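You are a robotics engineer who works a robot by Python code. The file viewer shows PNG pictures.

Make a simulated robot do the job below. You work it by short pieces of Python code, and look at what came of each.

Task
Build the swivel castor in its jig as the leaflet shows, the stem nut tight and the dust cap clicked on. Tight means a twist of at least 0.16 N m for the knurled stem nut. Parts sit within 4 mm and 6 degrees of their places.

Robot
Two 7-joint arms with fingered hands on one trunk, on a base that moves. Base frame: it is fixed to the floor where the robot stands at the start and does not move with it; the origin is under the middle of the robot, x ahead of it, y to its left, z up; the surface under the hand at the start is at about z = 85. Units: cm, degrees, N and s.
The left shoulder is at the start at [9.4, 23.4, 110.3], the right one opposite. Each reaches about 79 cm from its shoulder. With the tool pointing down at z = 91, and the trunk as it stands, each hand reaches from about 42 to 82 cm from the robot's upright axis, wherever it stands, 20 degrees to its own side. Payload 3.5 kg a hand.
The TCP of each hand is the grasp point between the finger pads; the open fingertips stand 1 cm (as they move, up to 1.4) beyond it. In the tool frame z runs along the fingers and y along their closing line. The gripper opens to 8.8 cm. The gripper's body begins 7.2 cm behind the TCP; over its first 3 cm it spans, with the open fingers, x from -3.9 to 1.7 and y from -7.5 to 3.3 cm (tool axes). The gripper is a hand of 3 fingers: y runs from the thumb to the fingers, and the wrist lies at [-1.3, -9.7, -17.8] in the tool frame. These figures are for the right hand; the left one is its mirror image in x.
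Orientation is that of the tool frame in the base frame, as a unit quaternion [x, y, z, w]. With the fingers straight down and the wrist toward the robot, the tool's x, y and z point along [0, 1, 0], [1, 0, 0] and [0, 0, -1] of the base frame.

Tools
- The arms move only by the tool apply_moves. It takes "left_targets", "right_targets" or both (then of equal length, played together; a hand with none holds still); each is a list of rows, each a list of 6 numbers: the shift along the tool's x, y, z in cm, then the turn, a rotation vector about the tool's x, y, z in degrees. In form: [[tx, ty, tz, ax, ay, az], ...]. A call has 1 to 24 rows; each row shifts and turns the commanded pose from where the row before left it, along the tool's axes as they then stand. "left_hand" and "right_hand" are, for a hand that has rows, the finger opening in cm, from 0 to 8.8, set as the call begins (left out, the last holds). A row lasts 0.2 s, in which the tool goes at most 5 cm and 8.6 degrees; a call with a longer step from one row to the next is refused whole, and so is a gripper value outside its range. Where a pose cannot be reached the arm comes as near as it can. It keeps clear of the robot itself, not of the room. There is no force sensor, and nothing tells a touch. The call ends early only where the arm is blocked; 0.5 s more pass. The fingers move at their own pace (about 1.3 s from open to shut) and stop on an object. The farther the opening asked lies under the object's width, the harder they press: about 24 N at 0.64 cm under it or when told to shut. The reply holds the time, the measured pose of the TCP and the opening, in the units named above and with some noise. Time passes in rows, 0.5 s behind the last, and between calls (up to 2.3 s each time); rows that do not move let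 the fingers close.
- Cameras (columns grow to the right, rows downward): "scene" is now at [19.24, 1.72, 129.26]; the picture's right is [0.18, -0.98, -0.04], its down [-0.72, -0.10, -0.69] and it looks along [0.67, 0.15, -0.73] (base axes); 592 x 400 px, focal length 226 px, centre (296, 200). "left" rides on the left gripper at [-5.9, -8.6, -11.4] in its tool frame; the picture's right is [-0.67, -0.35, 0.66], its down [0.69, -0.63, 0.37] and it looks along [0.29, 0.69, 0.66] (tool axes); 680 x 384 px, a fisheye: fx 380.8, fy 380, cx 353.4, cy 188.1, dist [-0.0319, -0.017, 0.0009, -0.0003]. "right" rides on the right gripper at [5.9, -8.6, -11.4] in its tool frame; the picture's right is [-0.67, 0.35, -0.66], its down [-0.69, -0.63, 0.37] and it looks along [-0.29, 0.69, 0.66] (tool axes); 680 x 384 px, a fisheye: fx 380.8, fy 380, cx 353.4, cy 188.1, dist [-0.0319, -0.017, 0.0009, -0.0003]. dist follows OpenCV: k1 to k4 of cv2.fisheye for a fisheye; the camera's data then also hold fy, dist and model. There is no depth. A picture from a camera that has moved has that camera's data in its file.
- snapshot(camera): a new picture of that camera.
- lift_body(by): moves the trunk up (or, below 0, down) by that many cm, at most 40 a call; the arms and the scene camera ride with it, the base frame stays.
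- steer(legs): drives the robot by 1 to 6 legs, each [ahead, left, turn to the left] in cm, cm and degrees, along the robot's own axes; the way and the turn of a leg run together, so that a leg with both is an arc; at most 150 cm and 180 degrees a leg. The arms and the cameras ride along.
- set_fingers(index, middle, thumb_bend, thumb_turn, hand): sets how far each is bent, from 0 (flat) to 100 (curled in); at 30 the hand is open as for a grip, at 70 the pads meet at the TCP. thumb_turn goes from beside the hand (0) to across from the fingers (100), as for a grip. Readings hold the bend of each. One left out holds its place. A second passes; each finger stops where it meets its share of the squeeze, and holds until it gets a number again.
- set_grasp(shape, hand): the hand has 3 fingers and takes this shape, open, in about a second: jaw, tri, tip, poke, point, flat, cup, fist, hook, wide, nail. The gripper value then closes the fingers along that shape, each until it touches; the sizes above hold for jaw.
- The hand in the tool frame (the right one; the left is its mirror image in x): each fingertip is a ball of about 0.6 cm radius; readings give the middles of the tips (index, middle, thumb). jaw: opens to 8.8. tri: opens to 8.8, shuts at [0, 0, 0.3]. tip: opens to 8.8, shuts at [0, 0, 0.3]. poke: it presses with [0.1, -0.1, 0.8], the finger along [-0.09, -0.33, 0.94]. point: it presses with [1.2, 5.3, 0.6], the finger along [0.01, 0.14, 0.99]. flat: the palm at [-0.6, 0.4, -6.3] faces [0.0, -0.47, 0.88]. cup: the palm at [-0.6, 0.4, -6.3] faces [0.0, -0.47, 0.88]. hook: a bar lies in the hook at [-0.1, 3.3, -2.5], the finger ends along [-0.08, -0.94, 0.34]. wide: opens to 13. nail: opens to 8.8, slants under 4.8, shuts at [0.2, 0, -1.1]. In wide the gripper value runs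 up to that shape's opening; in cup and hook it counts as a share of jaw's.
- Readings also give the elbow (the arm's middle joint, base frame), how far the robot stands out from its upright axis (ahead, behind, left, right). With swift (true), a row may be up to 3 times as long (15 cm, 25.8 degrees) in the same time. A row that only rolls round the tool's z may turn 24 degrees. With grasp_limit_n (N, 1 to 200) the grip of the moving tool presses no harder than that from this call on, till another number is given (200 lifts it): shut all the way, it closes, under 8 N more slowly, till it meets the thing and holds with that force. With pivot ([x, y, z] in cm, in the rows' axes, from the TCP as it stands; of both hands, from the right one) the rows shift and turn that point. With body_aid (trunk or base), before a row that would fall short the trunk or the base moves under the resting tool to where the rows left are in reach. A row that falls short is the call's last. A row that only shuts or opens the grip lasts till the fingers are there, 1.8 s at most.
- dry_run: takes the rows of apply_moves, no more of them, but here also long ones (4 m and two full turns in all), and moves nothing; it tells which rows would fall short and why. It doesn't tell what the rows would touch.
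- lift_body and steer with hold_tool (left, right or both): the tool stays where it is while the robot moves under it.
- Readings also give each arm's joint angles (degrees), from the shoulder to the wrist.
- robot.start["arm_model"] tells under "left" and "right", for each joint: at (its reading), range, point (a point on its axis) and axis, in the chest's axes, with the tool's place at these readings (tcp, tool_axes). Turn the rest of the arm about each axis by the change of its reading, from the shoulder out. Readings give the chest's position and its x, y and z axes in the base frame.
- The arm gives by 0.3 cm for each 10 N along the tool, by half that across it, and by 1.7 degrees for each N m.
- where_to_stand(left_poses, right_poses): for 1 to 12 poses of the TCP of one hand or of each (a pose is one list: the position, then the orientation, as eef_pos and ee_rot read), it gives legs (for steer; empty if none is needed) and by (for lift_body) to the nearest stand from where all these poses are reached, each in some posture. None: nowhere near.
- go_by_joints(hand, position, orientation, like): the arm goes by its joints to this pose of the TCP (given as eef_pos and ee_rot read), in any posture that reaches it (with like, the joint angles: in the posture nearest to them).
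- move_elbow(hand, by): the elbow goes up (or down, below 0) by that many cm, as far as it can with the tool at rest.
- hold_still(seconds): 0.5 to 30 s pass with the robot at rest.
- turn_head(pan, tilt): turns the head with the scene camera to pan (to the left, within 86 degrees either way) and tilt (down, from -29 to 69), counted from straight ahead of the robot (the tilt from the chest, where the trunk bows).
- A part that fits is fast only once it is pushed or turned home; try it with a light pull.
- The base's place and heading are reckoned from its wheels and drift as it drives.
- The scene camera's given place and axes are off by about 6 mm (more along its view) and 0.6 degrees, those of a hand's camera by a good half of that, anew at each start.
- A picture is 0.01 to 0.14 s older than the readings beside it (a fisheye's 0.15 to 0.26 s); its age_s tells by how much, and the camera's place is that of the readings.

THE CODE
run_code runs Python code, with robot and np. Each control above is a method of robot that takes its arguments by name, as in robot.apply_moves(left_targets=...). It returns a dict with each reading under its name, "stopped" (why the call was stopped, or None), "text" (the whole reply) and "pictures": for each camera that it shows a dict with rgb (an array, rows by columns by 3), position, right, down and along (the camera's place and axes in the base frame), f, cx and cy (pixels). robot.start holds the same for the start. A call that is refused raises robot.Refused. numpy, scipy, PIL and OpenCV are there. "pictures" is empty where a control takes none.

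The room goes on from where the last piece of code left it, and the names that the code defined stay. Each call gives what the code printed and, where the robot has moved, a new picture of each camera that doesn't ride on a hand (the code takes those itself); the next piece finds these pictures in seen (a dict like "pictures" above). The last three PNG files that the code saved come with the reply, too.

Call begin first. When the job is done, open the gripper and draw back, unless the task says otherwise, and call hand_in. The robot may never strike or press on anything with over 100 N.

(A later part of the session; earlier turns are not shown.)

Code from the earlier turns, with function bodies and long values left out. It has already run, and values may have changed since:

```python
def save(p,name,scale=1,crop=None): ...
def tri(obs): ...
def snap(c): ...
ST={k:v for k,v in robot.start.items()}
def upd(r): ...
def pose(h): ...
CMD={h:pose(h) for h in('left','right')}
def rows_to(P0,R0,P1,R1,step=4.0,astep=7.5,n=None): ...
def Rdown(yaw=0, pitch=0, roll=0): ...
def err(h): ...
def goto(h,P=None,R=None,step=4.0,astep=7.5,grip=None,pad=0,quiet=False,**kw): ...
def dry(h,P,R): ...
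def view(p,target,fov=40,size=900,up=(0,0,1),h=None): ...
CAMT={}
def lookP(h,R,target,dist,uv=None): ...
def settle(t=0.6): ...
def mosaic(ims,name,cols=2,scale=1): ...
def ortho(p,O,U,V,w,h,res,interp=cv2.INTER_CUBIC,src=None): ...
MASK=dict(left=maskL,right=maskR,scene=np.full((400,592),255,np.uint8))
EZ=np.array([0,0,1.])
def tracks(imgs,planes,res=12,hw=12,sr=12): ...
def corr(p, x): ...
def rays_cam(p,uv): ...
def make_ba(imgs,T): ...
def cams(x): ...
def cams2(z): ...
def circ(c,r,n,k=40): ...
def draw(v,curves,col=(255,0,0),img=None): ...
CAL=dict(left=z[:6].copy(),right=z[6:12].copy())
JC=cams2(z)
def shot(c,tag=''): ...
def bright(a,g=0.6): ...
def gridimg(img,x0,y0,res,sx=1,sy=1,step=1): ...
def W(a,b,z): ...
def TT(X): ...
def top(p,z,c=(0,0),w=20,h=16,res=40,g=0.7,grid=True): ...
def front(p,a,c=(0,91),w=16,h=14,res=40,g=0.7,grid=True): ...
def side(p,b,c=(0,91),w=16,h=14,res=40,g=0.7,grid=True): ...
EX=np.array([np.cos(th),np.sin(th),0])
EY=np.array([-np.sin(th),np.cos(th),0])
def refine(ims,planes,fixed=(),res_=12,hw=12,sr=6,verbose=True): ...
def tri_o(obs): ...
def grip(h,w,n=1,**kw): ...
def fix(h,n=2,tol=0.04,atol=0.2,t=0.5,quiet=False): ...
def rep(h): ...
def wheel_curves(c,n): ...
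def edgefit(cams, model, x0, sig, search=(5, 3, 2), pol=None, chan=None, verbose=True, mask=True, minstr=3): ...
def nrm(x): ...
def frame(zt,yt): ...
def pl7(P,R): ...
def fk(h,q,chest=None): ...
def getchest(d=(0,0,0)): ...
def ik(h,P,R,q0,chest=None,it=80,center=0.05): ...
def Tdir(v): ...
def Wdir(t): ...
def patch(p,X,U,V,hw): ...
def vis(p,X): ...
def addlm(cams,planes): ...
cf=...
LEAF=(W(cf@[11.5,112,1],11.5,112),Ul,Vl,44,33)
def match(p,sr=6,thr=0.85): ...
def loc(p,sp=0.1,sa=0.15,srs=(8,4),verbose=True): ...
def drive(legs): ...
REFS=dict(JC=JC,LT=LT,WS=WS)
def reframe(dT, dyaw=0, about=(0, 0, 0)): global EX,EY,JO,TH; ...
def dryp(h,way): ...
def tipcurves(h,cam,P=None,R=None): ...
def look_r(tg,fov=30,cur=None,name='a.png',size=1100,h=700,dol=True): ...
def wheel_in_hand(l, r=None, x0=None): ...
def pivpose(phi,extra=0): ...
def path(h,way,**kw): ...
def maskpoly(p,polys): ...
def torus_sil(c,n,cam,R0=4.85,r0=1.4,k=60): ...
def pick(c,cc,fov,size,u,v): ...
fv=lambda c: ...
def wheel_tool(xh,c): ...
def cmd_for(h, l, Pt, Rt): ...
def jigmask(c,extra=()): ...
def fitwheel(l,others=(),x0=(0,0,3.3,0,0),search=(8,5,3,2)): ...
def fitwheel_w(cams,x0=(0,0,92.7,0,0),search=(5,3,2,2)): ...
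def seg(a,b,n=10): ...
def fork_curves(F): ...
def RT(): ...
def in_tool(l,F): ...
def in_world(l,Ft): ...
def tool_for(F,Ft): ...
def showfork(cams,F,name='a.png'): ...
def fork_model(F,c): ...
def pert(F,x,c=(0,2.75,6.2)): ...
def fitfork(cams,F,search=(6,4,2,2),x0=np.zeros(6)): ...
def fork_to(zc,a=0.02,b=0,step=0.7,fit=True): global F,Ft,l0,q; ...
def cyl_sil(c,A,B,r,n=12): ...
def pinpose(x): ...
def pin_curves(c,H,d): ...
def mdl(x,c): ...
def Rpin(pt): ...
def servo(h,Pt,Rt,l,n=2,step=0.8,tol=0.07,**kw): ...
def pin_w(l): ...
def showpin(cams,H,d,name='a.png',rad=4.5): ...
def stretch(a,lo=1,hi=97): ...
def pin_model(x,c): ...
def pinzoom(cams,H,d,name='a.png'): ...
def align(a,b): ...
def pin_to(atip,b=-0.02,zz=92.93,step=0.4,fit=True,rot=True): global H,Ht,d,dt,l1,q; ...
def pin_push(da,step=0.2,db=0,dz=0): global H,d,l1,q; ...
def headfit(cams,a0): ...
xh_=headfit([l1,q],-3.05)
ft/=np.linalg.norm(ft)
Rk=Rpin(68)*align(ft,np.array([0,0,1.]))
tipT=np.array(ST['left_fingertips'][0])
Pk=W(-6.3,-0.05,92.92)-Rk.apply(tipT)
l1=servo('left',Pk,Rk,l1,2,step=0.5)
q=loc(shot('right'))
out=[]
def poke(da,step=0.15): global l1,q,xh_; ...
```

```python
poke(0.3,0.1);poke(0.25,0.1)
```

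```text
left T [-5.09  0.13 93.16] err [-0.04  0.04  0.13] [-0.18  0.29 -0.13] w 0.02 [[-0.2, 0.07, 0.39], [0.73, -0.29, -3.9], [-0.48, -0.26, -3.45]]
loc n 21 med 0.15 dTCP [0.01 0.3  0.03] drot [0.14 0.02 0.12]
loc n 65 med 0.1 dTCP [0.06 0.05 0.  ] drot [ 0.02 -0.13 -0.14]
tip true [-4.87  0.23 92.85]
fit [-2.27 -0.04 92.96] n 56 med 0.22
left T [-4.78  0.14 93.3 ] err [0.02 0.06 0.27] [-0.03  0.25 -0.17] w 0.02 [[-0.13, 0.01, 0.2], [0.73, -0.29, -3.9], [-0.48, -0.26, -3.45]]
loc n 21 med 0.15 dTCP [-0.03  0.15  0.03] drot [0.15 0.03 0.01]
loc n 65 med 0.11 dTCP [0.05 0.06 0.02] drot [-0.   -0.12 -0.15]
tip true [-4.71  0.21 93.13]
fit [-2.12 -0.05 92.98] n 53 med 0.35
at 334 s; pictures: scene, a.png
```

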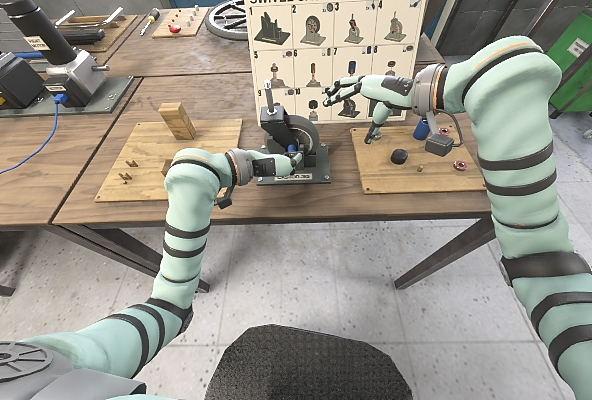

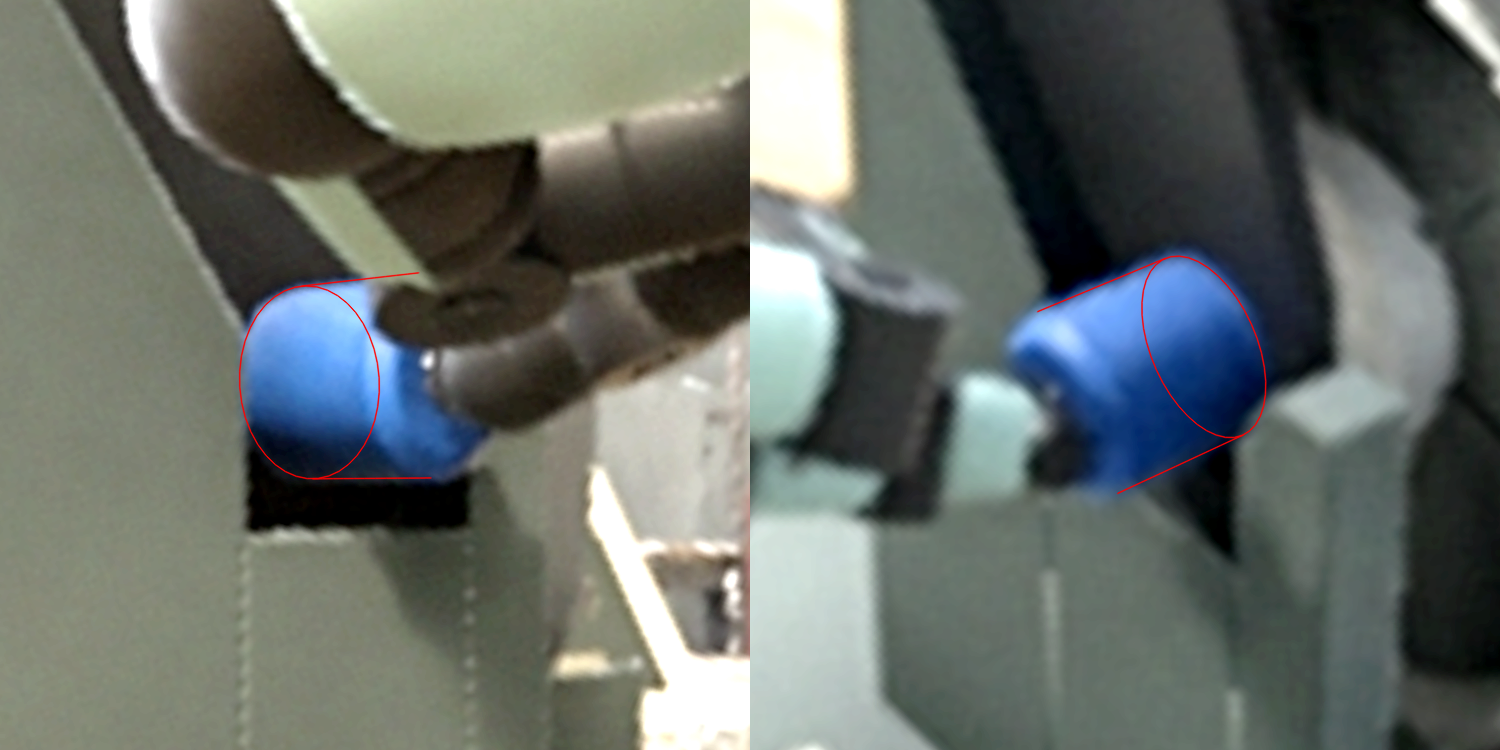

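```python
poke(0.3,0.1)
q1=q
goto('left',CMD['left'][0]-3*EX,step=0.6);settle()
poke(0)
F=(W(0,0,92.94),RT())
save(stretch(bright(view(q1,W(0,1,97),fov=45,size=900)['rgb'],0.7)),'b.png')
v=view(q,W(0,1,97),fov=45,size=900);v['rgb']=stretch(bright(v['rgb'],0.7));save(draw(v,fork_curves(F)),'c.png')
```

```text
left T [-4.56  0.02 93.2 ] err [-0.06 -0.06  0.17] [-0.17  0.11 -0.22] w 0.02 [[-0.21, -0.12, 0.18], [0.73, -0.29, -3.9], [-0.48, -0.26, -3.45]]
loc n 20 med 0.17 dTCP [-0.14  0.12  0.05] drot [ 0.16  0.04 -0.06]
loc n 65 med 0.11 dTCP [0.06 0.04 0.01] drot [ 0.01 -0.11 -0.15]
tip true [-4.61  0.2  92.96]
fit [-2.07 -0.05 93.04] n 54 med 0.46
left at [44.74  9.36 93.31] err [-0.03  0.06  0.28] [-0.15  0.09 -0.06] w 0.02
left T [-7.51  0.15 93.31] err [-0.01  0.07  0.28] [-0.13  0.11 -0.06] w 0.02 [[-0.17, 0.03, 0.28], [0.73, -0.29, -3.9], [-0.48, -0.26, -3.45]]
loc n 20 med 0.12 dTCP [-0.05  0.06 -0.01] drot [0.1  0.07 0.04]
loc n 62 med 0.1 dTCP [0.06 0.04 0.01] drot [ 0.01 -0.11 -0.14]
tip true [-7.41  0.09 93.03]
fit [-2.07 -0.03 93.  ] n 58 med 0.27
at 339 s; pictures: scene, a.png, b.png, c.png
```

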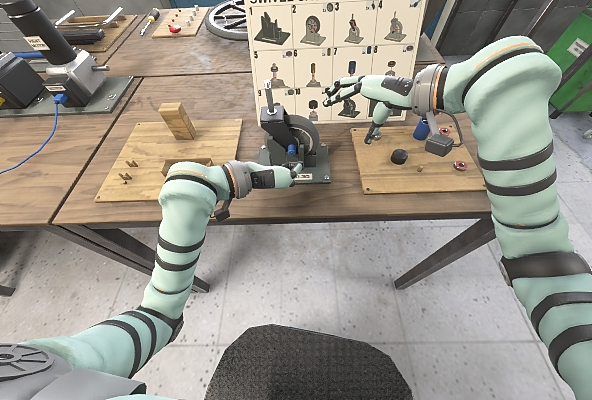

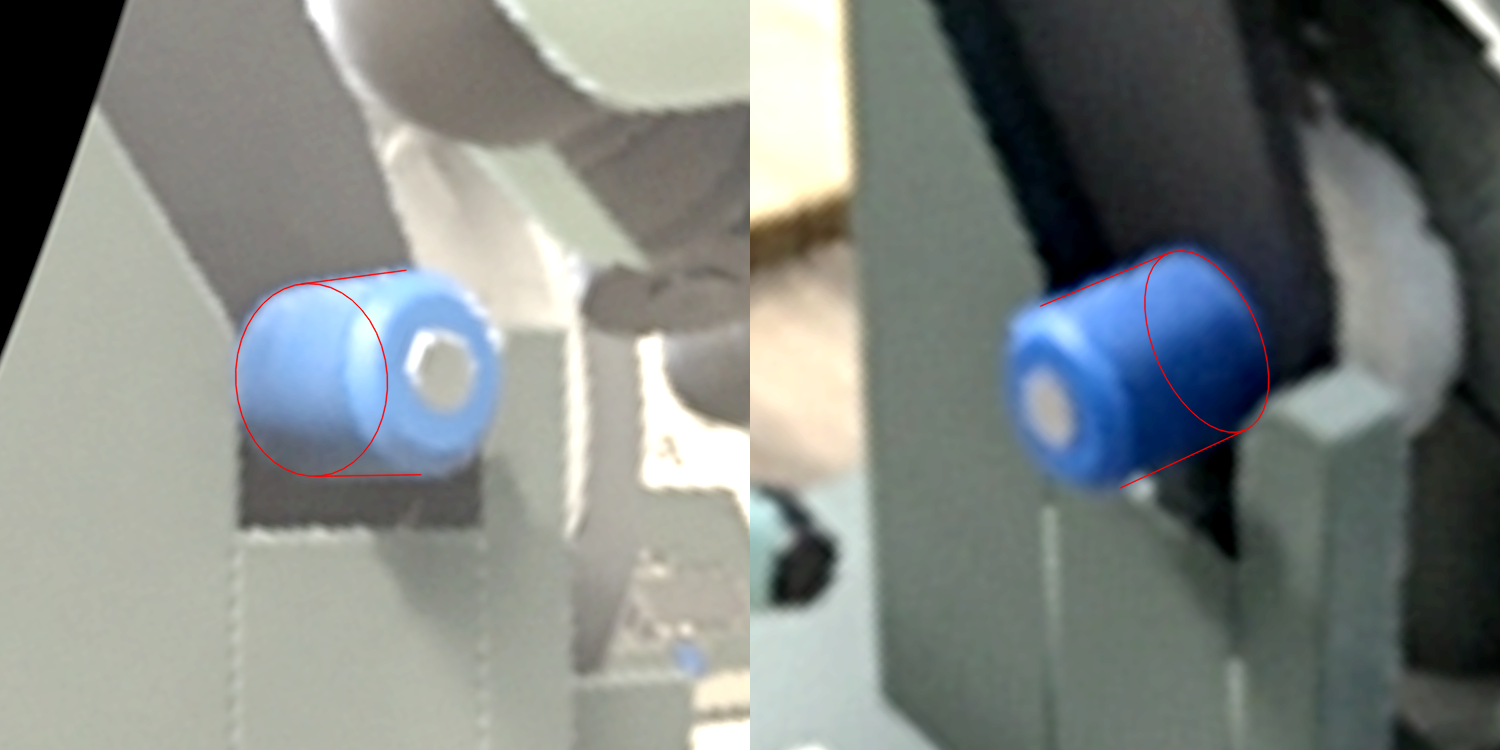

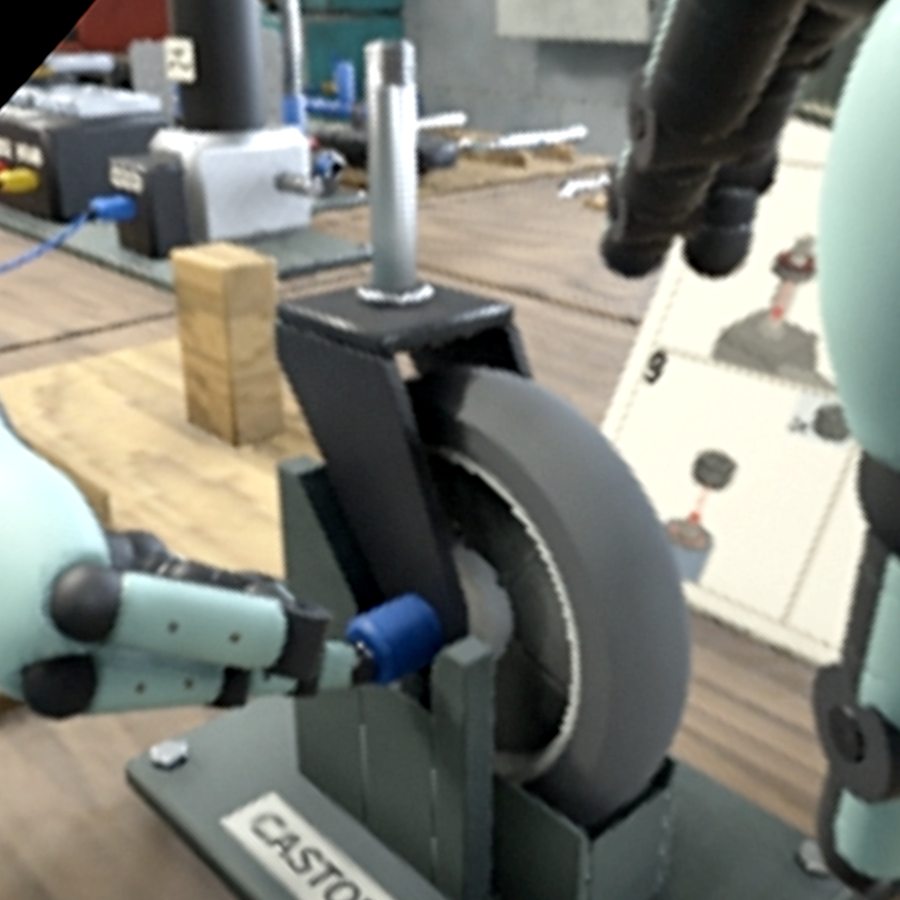

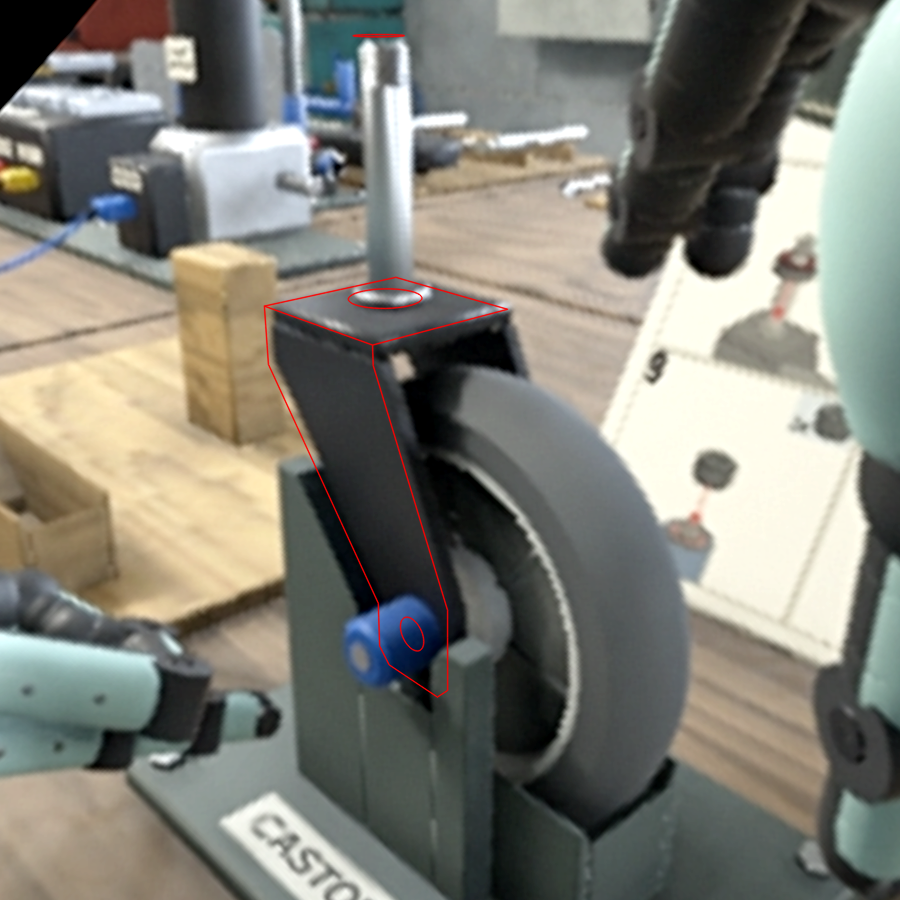

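```python
goto('left',W(-10,6,97),step=2)
upd(robot.set_grasp(shape='tri',hand='left'))
goto('left',W(-9,16,103),Rdown(-50,15),step=2,astep=6)
goto('left',W(-6,22,108),Rdown(-20,0),step=2,astep=6)
plan=[]
for tg,(y,pt,ro,d_) in [((3,-30,87),(20,-20,10,27)),((3,-30,87),(60,-15,0,27)),((3,-30,87),(-10,0,0,27)),((3,-30,87),(30,15,0,28)),
   ((2,-38,87),(20,-30,10,24)),((2,-38,87),(70,-10,0,24)),((2,-38,87),(0,15,0,26)),((5,-24,87),(20,-30,10,23)),((5,-24,87),(60,5,0,24)),((5,-24,87),(-20,0,0,24))]:
    R=Rdown(y,pt,ro);P=lookP('right',R,W(*tg),d_); plan.append((P,R))
    print(tg,y,pt,ro,TT(P),dry('right',P,R)[:120].split('\n')[0])
```

```text
left at [41.52 14.67 97.25] err [0.27 0.   0.25] [-0.15  0.09 -0.06] w 0.02
left at [ 40.64  24.76 103.24] err [0.2  0.07 0.24] [ 0.02 -0.16 -0.01] w 8.17
left at [ 42.59  31.11 108.16] err [ 0.28 -0.02  0.16] [-0.19 -0.13 -0.2 ] w 8.17
(3, -30, 87) 20 -20 10 [  1.04 -37.59  98.61] every row is in reach
(3, -30, 87) 60 -15 0 [  4.53 -36.45  99.34] every row is in reach
(3, -30, 87) -10 0 0 [ -5.41 -32.58  97.91] every row is in reach
(3, -30, 87) 30 15 0 [ -4.95 -38.49  96.37] every row is in reach
(2, -38, 87) 20 -30 10 [  2.29 -44.84  96.03] right hand would fall short: row 12 (row 12: the arm is stretched; short by 1.3 cm and 3.0 degrees; the last pose is in 
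(2, -38, 87) 70 -10 0 [  4.79 -43.94  96.24] right hand would fall short: row 12 (row 12: the arm is stretched; short by 1.3 cm and 1.0 degrees; the last pose is in 
(2, -38, 87) 0 15 0 [ -7.63 -41.69  95.09] every row is in reach
(5, -24, 87) 20 -30 10 [  5.36 -30.7   95.04] every row is in reach
(5, -24, 87) 60 5 0 [  5.25 -32.06  94.96] every row is in reach
(5, -24, 87) -20 0 0 [ -2.27 -26.01  95.45] every row is in reach
at 350 s; pictures: scene
```

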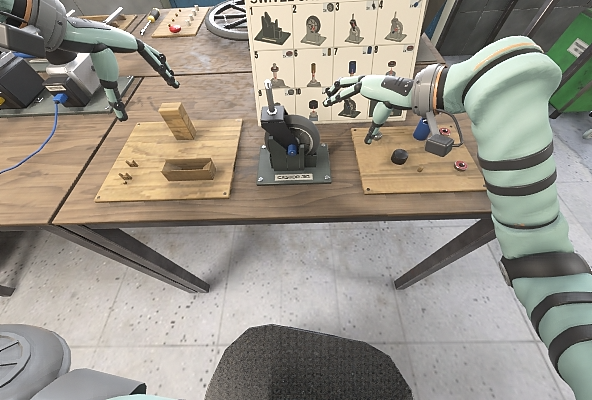

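```python
goto('right',W(-4,-22,104),Rdown(40,10),step=3)
rt=[]
for k in (0,1,3,6,2,9,7,8):
    P,R=plan[k]
    goto('right',P+[0,0,1.5],R,quiet=True,step=3); settle(); rt.append(loc(shot('right','rtray')))
goto('right',W(0,-28,102),Rdown(30,0),step=3)
mosaic(rt,'a.png')
```

```text
right at [ 52.2  -11.72 104.  ] err [0.03 0.08 0.  ] [-0.04 -0.11 -0.26] w 8.81
loc n 10 med 0.26 dTCP [0.04 0.17 0.02] drot [ 0.09 -0.06  0.02]
loc n 51 med 0.17 dTCP [-0.03  0.1  -0.05] drot [-0.05 -0.01  0.01]
loc n 38 med 0.18 dTCP [-0.01  0.13  0.05] drot [-0.02 -0.09  0.01]
loc: few 0
loc n 7 med 0.32 dTCP [-0.   0.1 -0. ] drot [ 0.03 -0.   -0.09]
loc n 9 med 0.28 dTCP [ 0.09  0.06 -0.03] drot [ 0.02 -0.11 -0.14]
loc n 9 med 0.17 dTCP [-0.05  0.09 -0.08] drot [ 0.03  0.03 -0.07]
loc n 86 med 0.18 dTCP [0.01 0.12 0.06] drot [ 0.   -0.05 -0.06]
right at [ 57.43 -16.93 102.04] err [0.25 0.06 0.04] [ 0.2  -0.11 -0.36] w 8.81
at 388 s; pictures: scene, a.png
```

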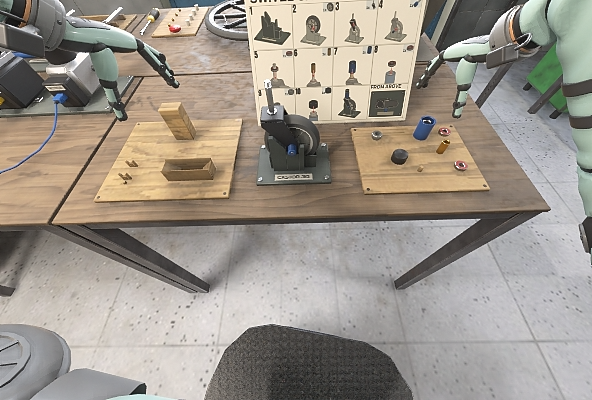

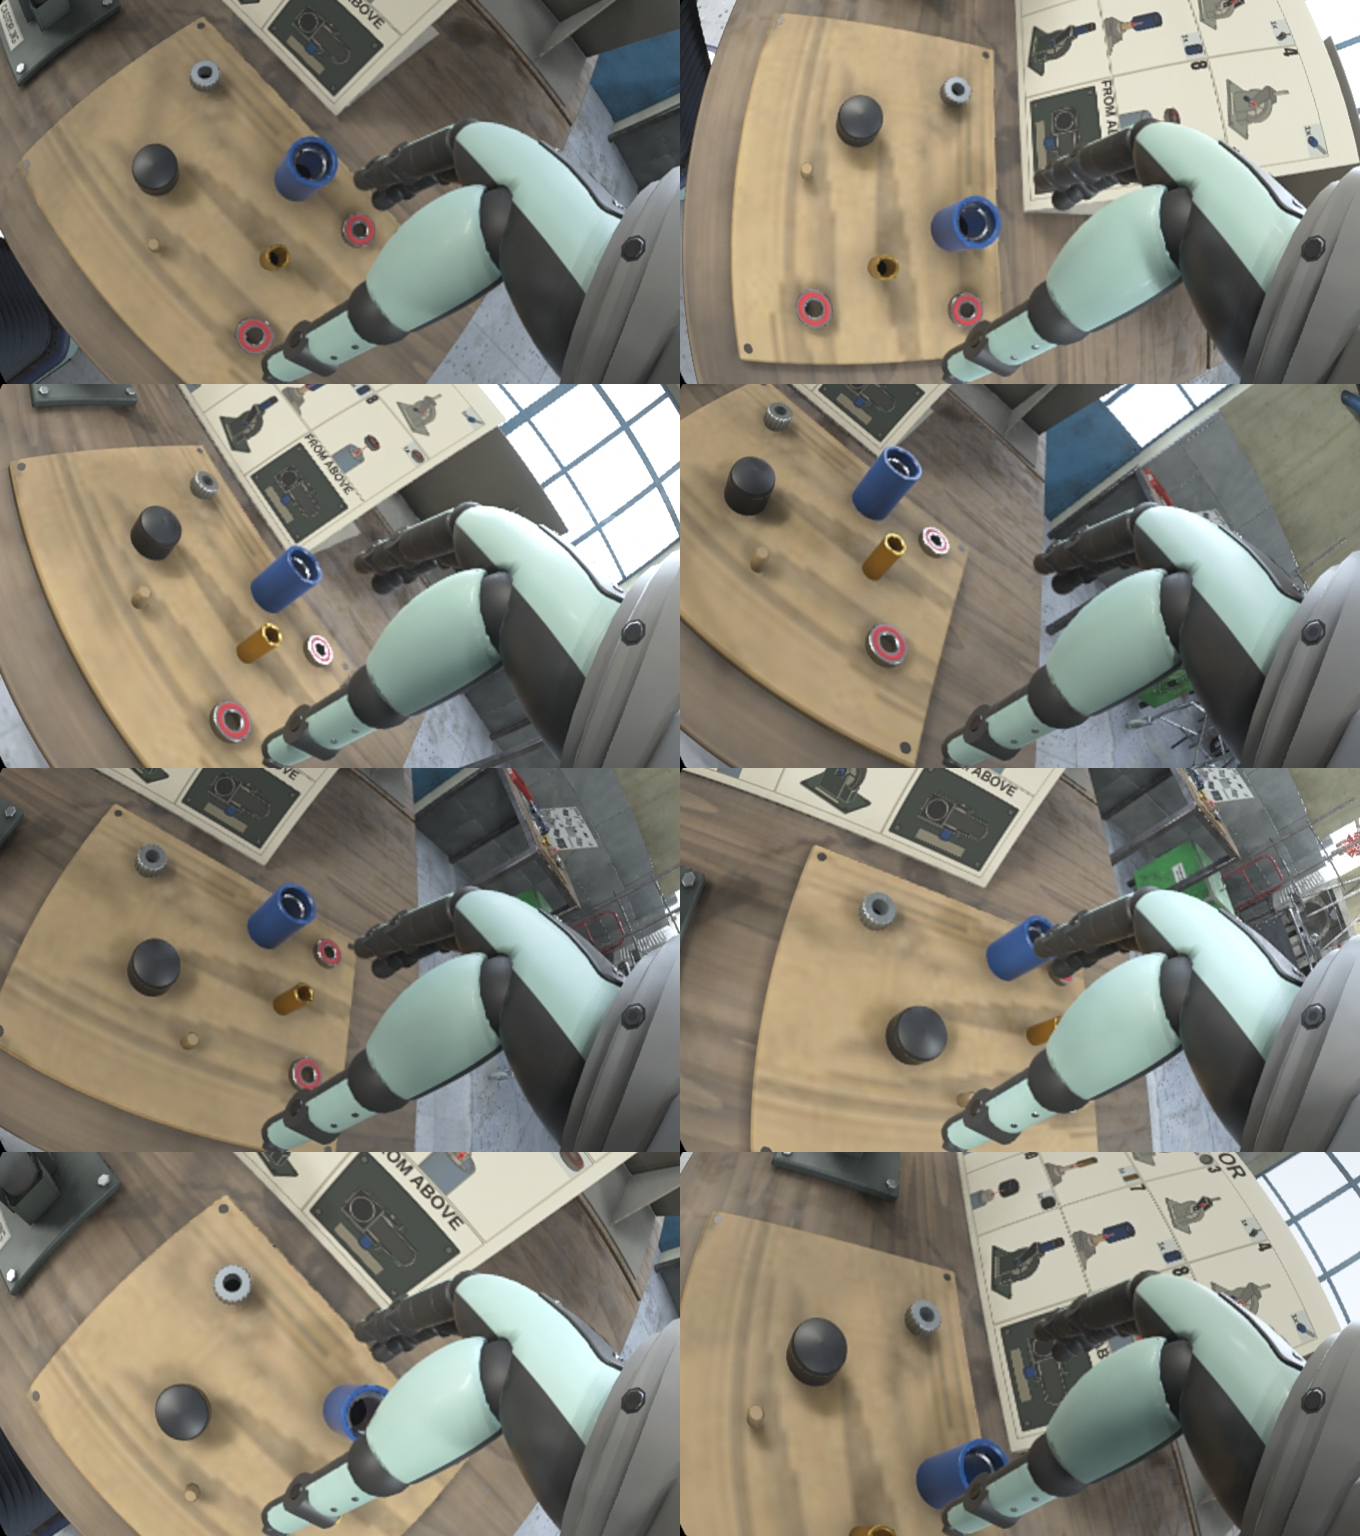

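```python
plr=[(W(13,-13,85.98),-EY,-EX,32,25),(W(24,-8,85.05),-EY,-EX,48,40),LEAF]
LEAF=(W(cf@[11.5,112,1],11.5,112),Wdir(np.array([-cf[0],-1,0])/np.hypot(cf[0],1)),Wdir(np.array([-cf[1],0,-1])/np.hypot(cf[1],1)),44,33);plr[2]=LEAF
rt0=[corr(p['raw'],CAL['right']) for p in rt]
for p in rt0: p.pop('gray',None)
RTR,X=refine(rt0,plr,[JC[i] for i in (0,5,7,10,13)])
REFS['RTR']=RTR
t=TT(X);m=(t[:,1]<-16)&(t[:,1]>-42)&(np.abs(t[:,0])<9)&(t[:,2]<86.4);print(np.sort(t[m,2]))
addlm(RTR,[(plr[0],0.12),(plr[1],0.12),(LEAF,0.15)])
mosaic([top(RTR[i],87,c=(3,-30),w=26,h=18,res=30) for i in (0,1,2,4)],'a.png')
```

```text
tracks 143 [21 67 75 57 33 58 91 69 17 39 53 50 83] med 0.10923111915376409
[[-0.07 -0.13 -0.    0.11 -0.09  0.02]
 [-0.07  0.01 -0.03  0.08 -0.08  0.04]
 [-0.05 -0.03 -0.1   0.08  0.01  0.13]
 [-0.01 -0.11 -0.06  0.01 -0.08  0.06]
 [-0.05 -0.05  0.   -0.01 -0.05  0.07]
 [-0.1  -0.13  0.03 -0.07  0.12  0.08]
 [-0.13 -0.06  0.1  -0.03 -0.04  0.02]
 [-0.01 -0.05 -0.02  0.1   0.04  0.1 ]]
[85.86 85.87 85.87 85.88 85.93 85.94 85.95 85.95 85.95 85.96 85.96 85.96 85.97 85.97 85.97 85.98 85.98 85.98 85.99 86.02 86.02 86.03 86.12]
added 12 of 29
added 1 of 11
added 18 of 20
at 388 s; pictures: a.png
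```

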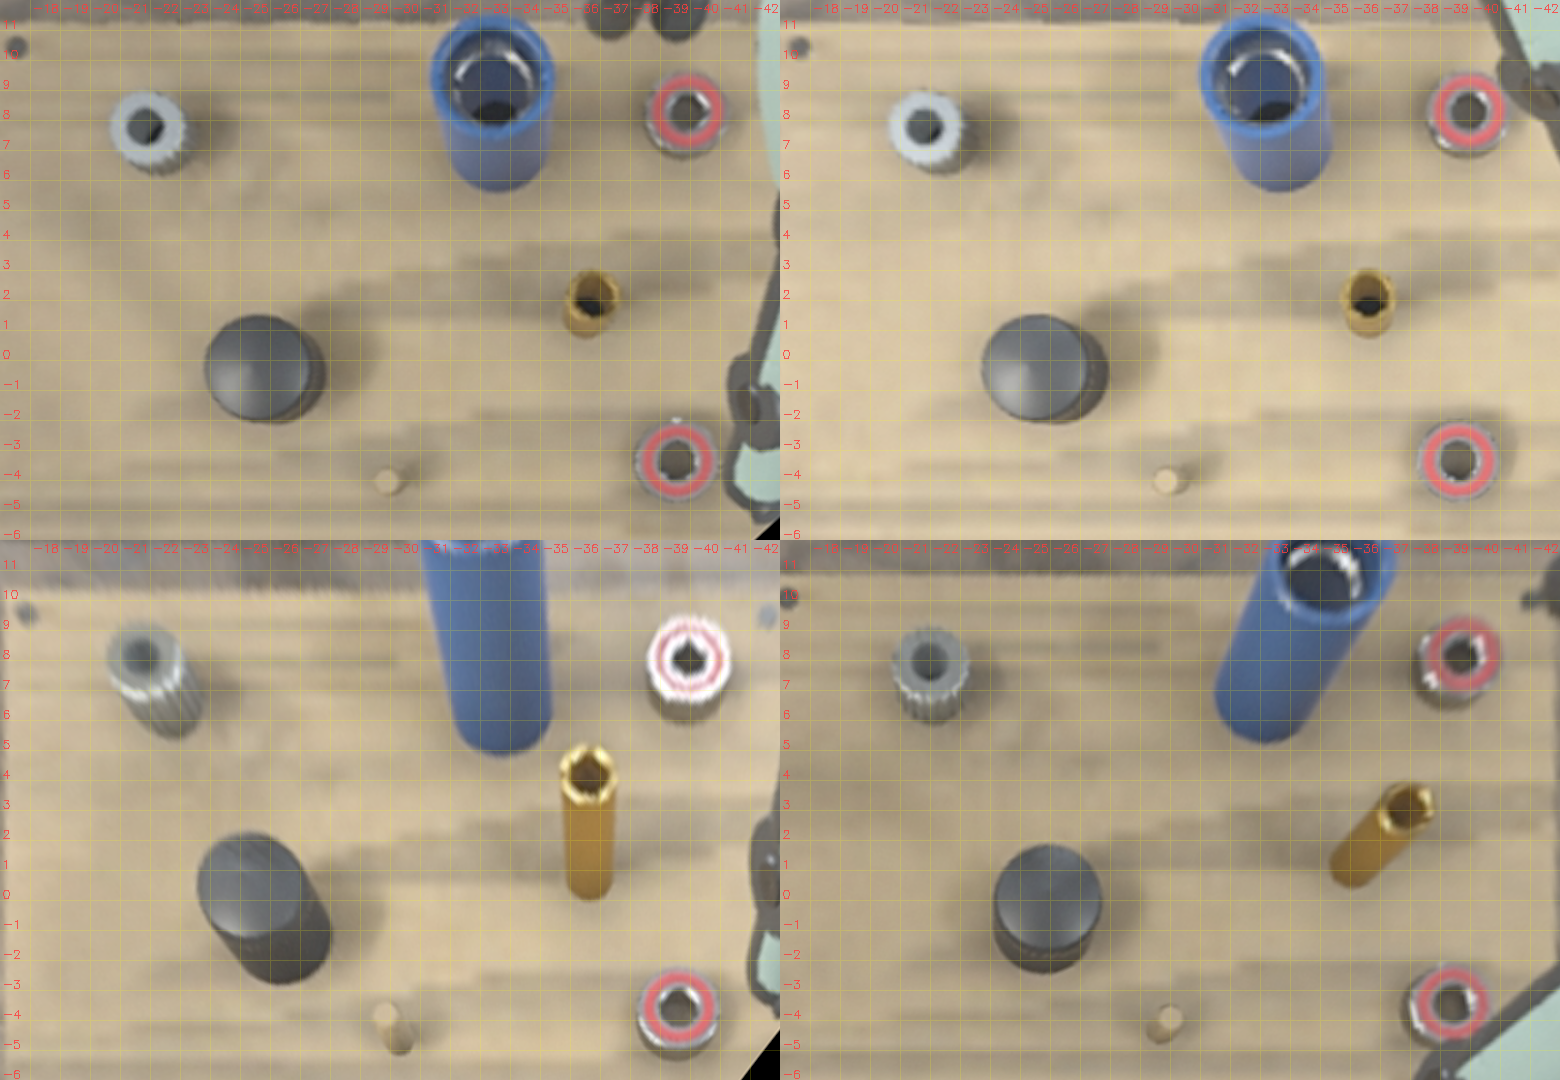

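```python
def cyl_outline(c,B,ax,hgt,r,n=14,sides=True):
    # B: bottom centre; outline = far arc of the near end, near arc of the far end, sides
    ax=np.array(ax,float);T=B+hgt*ax;o=c['position']-B;h=o@ax;o=o-ax*h;L=np.linalg.norm(o);u=o/L;w=np.cross(ax,u)
    al=np.arccos(min(r/L,1)) if L>r else 0
    def arc(C,t0,t1): t=np.linspace(t0,t1,n);return C+r*(np.cos(t)[:,None]*u+np.sin(t)[:,None]*w)
    cs=[arc(T,al+0.1,2*np.pi-al-0.1) if h>hgt else arc(T,-al+0.1,al-0.1)]
    cs.append((arc(B,-al+0.1,al-0.1) if al>0.3 else arc(T,-0.2,0.2)) if h>0 else arc(B,al+0.1,2*np.pi-al-0.1))
    if sides:
        for s in(1,-1):
            k=r*(np.cos(al)*u+s*np.sin(al)*w);cs.append(seg(B+k+0.1*hgt*ax,T+k-0.1*hgt*ax,int(max(3,min(14,hgt*4)))))
    return cs
def zoom(c,tg,rad,size=400,g=0.8):
    v=view(c,tg,fov=2*np.degrees(np.arctan(rad/np.linalg.norm(tg-c['position']))),size=size);v['rgb']=bright(v['rgb'],g);return v
for c in RTR: c['mask']=MASK['right']
PART=dict(b1=[-3.3,-38.5,0.75,1.4],b2=[8.5,-38.9,0.75,1.4],sp=[1.7,-35.7,3.7,0.8],ho=[7.9,-32.6,5.1,1.75],nut=[7.6,-21.0,1.3,1.2],cap=[-0.3,-25.1,2.3,1.7])
out=[]
for k,x0 in PART.items():
    cs=[c for c in RTR if vis(c,W(x0[0],x0[1],86.5))]
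    x=edgefit(cs,lambda x,c:[(p_,0) for p_ in cyl_outline(c,W(x[0],x[1],85.97),EZ,x[2],x[3])],x0,[0.3,0.3,0.5,0.2],search=(4,3,2),verbose=False)
    PART[k]=x;print(k,x,len(cs))
    for c in (cs[0],cs[2],cs[3],cs[-1]):
        v=zoom(c,W(x[0],x[1],86+x[2]/2),max(2.2,x[2]*0.75),300);out.append(draw(v,cyl_outline(c,W(x[0],x[1],85.97),EZ,x[2],x[3])))
mosaic(out[:12],'a.png',4,1.3);mosaic(out[12:],'b.png',4,1.3)
```

```text
b1 [ -3.13 -38.63   0.06   1.57] 5
Traceback (most recent call last):
  File "code81", line 20, in <module>
    x=edgefit(cs,lambda x,c:[(p_,0) for p_ in cyl_outline(c,W(x[0],x[1],85.97),EZ,x[2],x[3])],x0,[0.3,0.3,0.5,0.2],search=(4,3,2),verbose=False)
  File "code29", line 26, in edgefit
    s=least_squares(lambda x:np.r_[f(x)/0.4,(x-x0)/sig],x,loss='soft_l1',x_scale=sig);x=s.x
  File "code29", line 26, in <lambda>
    s=least_squares(lambda x:np.r_[f(x)/0.4,(x-x0)/sig],x,loss='soft_l1',x_scale=sig);x=s.x
                                   ~^^^
  File "code29", line 25, in f
    return np.concatenate([np.sum((proj(cams[ci],M[ci][k][0])-tg)*n,1)[ok] for ci,k,ok,tg,n in obs])
                                   ~~~~~~~~~~~~~~~~~~~~~~~~~~^~~
ValueError: operands could not be broadcast together with shapes (4,2) (3,2)
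at 388 s; pictures: none, as the robot has not moved
```

```python
def cyl_outline(c,B,ax,hgt,r,n=14,sides=True):
    ax=np.array(ax,float);T=B+hgt*ax;o=c['position']-B;h=o@ax;o=o-ax*h;L=np.linalg.norm(o);u=o/L;w=np.cross(ax,u)
    al=np.arccos(min(r/L,1))
    def arc(C,t0,t1): t=np.linspace(t0,t1,n);return C+r*(np.cos(t)[:,None]*u+np.sin(t)[:,None]*w)
    cs=[arc(T,al+0.1,2*np.pi-al-0.1) if h>hgt else arc(T,-al+0.1,al-0.1)]
    cs.append((arc(B,-al+0.1,al-0.1) if al>0.3 else arc(T,-0.2,0.2)) if h>0 else arc(B,al+0.1,2*np.pi-al-0.1))
    if sides:
        for s in(1,-1):
            k=r*(np.cos(al)*u+s*np.sin(al)*w);cs.append(seg(B+k+0.1*hgt*ax,T+k-0.1*hgt*ax,8))
    return cs
red=lambda a:a[...,0]-a[...,1]
PART=dict(b1=[-3.3,-38.5,0.75,1.4],b2=[8.5,-38.9,0.75,1.4],sp=[1.7,-35.7,3.7,0.8],ho=[7.9,-32.6,5.1,1.75],nut=[7.6,-21.0,1.3,1.2],cap=[-0.3,-25.1,2.3,1.7])
out=[]
for k,x0 in PART.items():
    cs=[c for c in RTR if vis(c,W(x0[0],x0[1],86.5))]
    if k[0]=='b':
        x=edgefit(cs,lambda x,c:[(circ(W(x[0],x[1],85.97+x[2]),x[3],EZ,24),'in'),(circ(W(x[0],x[1],85.97+x[2]),x[4],EZ,24),'out')],x0[:3]+[1.15,0.8],[0.3,0.3,0.3,0.1,0.1],search=(3,2),chan=red,verbose=False,minstr=6)
        print(x);x=np.r_[x[:3],1.4]
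    else: x=edgefit(cs,lambda x,c:[(p_,0) for p_ in cyl_outline(c,W(x[0],x[1],85.97),EZ,x[2],x[3])],x0,[0.3,0.3,0.5,0.2],search=(4,3,2),verbose=False)
    PART[k]=x;print(k,x,len(cs))
    for c in (cs[0],cs[2],cs[3],cs[-1]):
        v=zoom(c,W(x[0],x[1],86+x[2]/2),max(2.2,x[2]*0.75),300);out.append(draw(v,cyl_outline(c,W(x[0],x[1],85.97),EZ,x[2],x[3])))
mosaic(out[:12],'a.png',4,1.3);mosaic(out[12:],'b.png',4,1.3)
```

```text
[ -3.3  -38.5    0.75   1.15   0.8 ]
b1 [ -3.3  -38.5    0.75   1.4 ] 5
[  8.5  -38.9    0.75   1.15   0.8 ]
b2 [  8.5  -38.9    0.75   1.4 ] 5
sp [  1.83 -35.69   3.98   0.64] 7
ho [  8.04 -32.72   4.65   1.8 ] 8
nut [  7.71 -21.11   0.99   1.11] 8
cap [ -0.13 -25.15   1.64   1.82] 8
at 388 s; pictures: a.png, b.png
```

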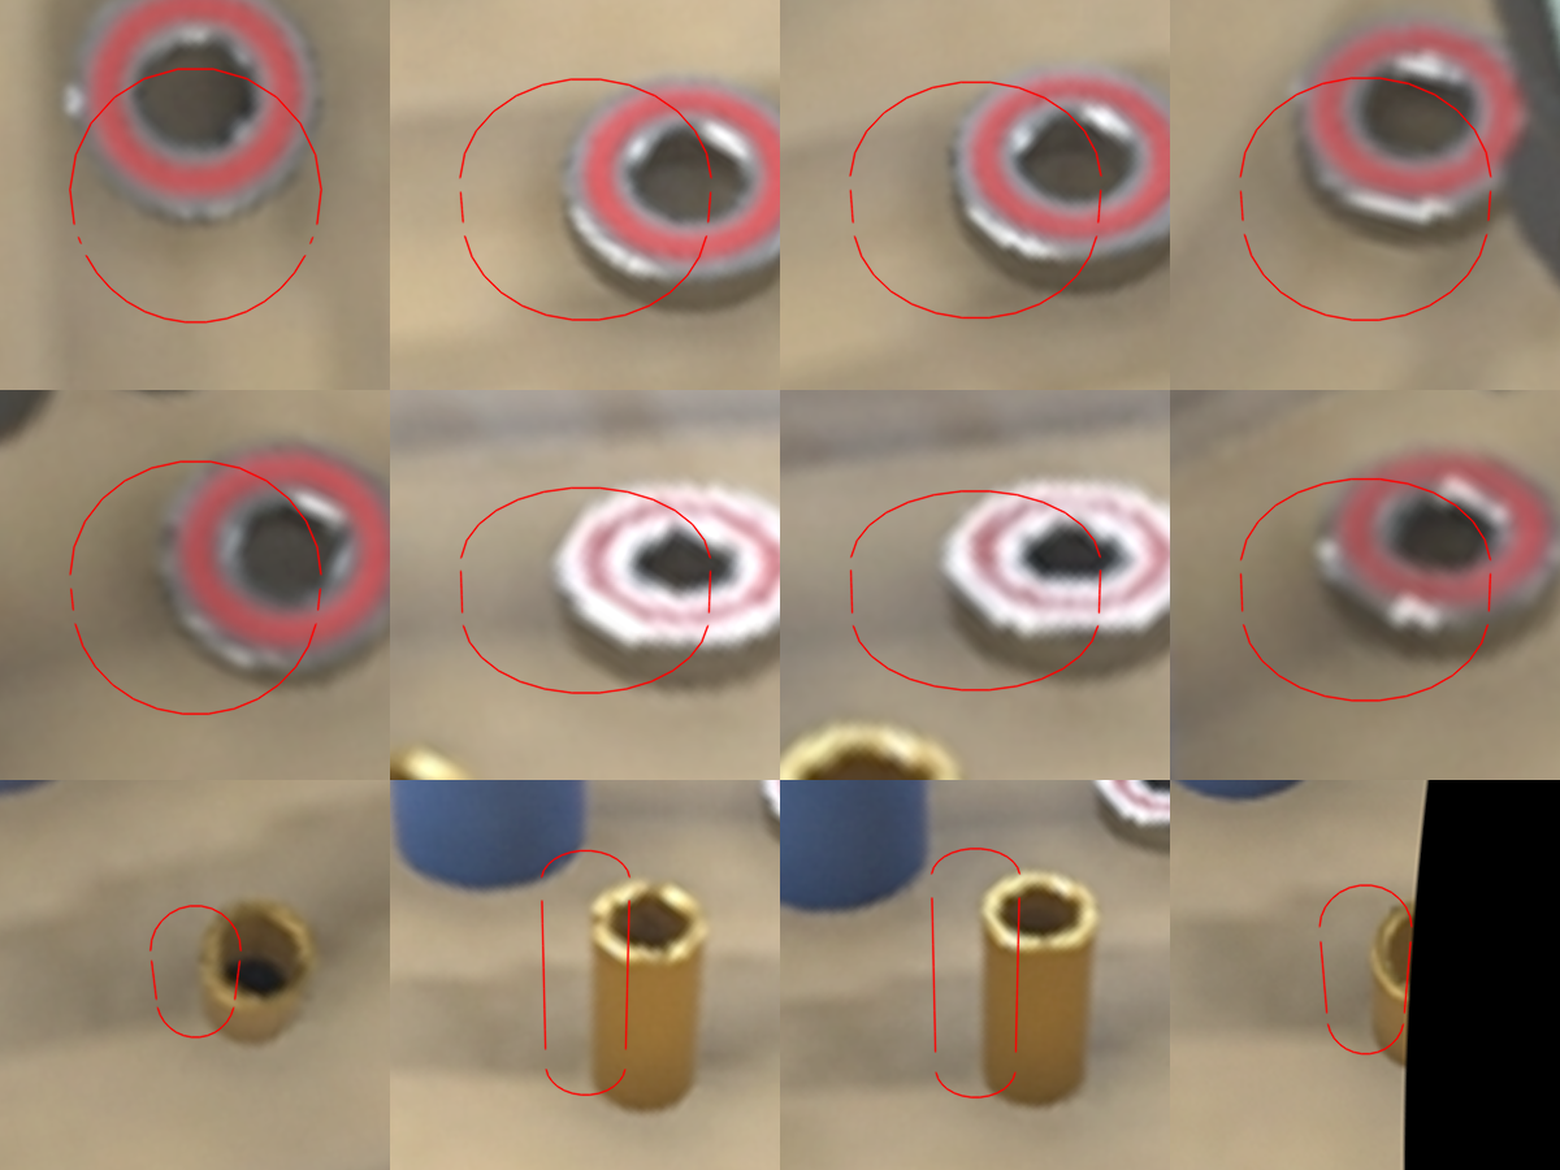

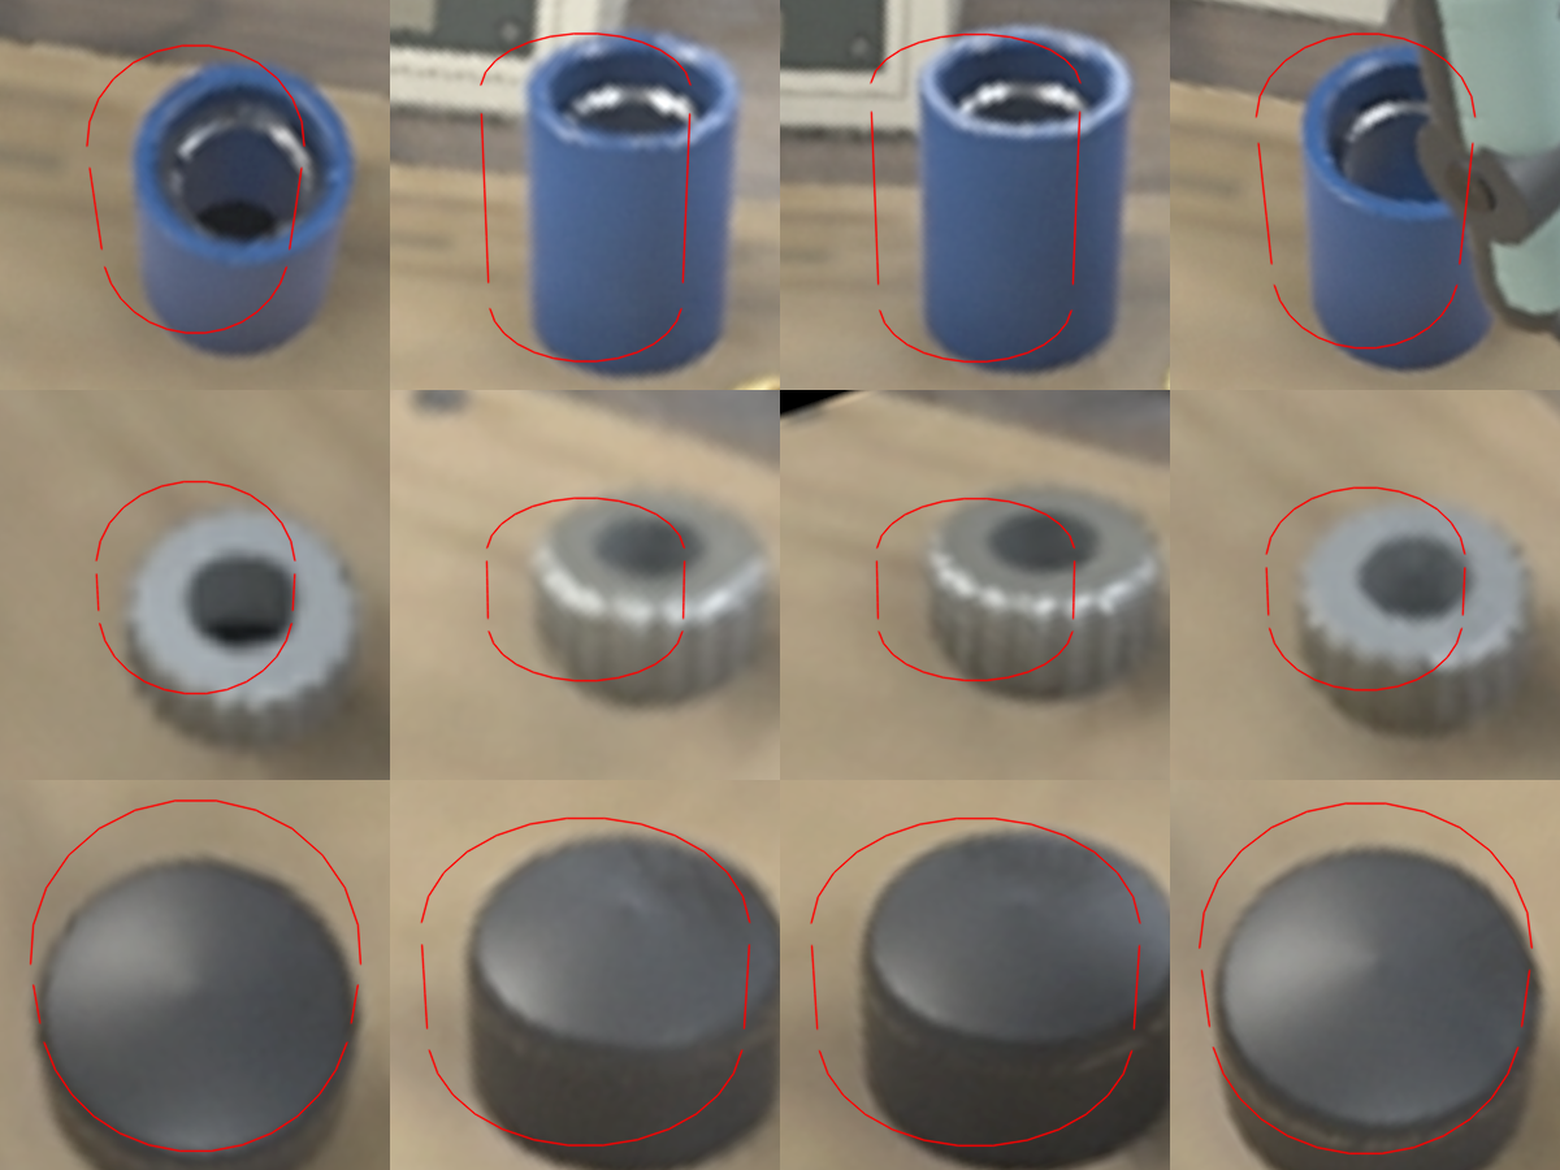

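```python
PART=dict(b1=[-3.3,-39.55,0.8,1.4],b2=[8.4,-39.85,0.8,1.4],sp=[1.7,-36.6,3.5,0.8],ho=[7.7,-33.55,5.0,1.8],nut=[7.6,-21.95,1.2,1.25],cap=[-0.35,-25.9,2.0,1.8])
out=[]
for k,x0 in PART.items():
    cs=[c for c in RTR if vis(c,W(x0[0],x0[1],86.5))]
    if k[0]=='b':
        x=edgefit(cs,lambda x,c:[(circ(W(x[0],x[1],85.97+x[2]),x[3],EZ,24),'in'),(circ(W(x[0],x[1],85.97+x[2]),x[4],EZ,24),'out')],x0[:3]+[1.15,0.8],[0.3,0.3,0.3,0.1,0.1],search=(3,2),chan=red,verbose=False,minstr=6)
        print(x);x=np.r_[x[:3],1.4]
    else: x=edgefit(cs,lambda x,c:[(p_,0) for p_ in cyl_outline(c,W(x[0],x[1],85.97),EZ,x[2],x[3])],x0,[0.3,0.3,0.5,0.2],search=(4,3,2),verbose=False)
    PART[k]=x;print(k,x,len(cs))
    for c in (cs[0],cs[2],cs[3],cs[-1]):
        v=zoom(c,W(x[0],x[1],86+x[2]/2),max(2.2,x[2]*0.75),300);out.append(draw(v,cyl_outline(c,W(x[0],x[1],85.97),EZ,x[2],x[3])))
mosaic(out[:12],'a.png',4,1.1);mosaic(out[12:],'b.png',4,1.1)
```

```text
[ -3.34 -39.65   0.73   1.17   0.84]
b1 [ -3.34 -39.65   0.73   1.4 ] 5
[  8.44 -39.98   0.74   1.17   0.81]
b2 [  8.44 -39.98   0.74   1.4 ] 5
sp [  1.7  -36.62   3.02   0.82] 5
ho [  7.7  -33.56   4.89   1.77] 8
nut [  7.66 -22.     1.43   1.14] 8
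cap [ -0.33 -25.84   1.86   1.76] 8
at 388 s; pictures: a.png, b.png
```

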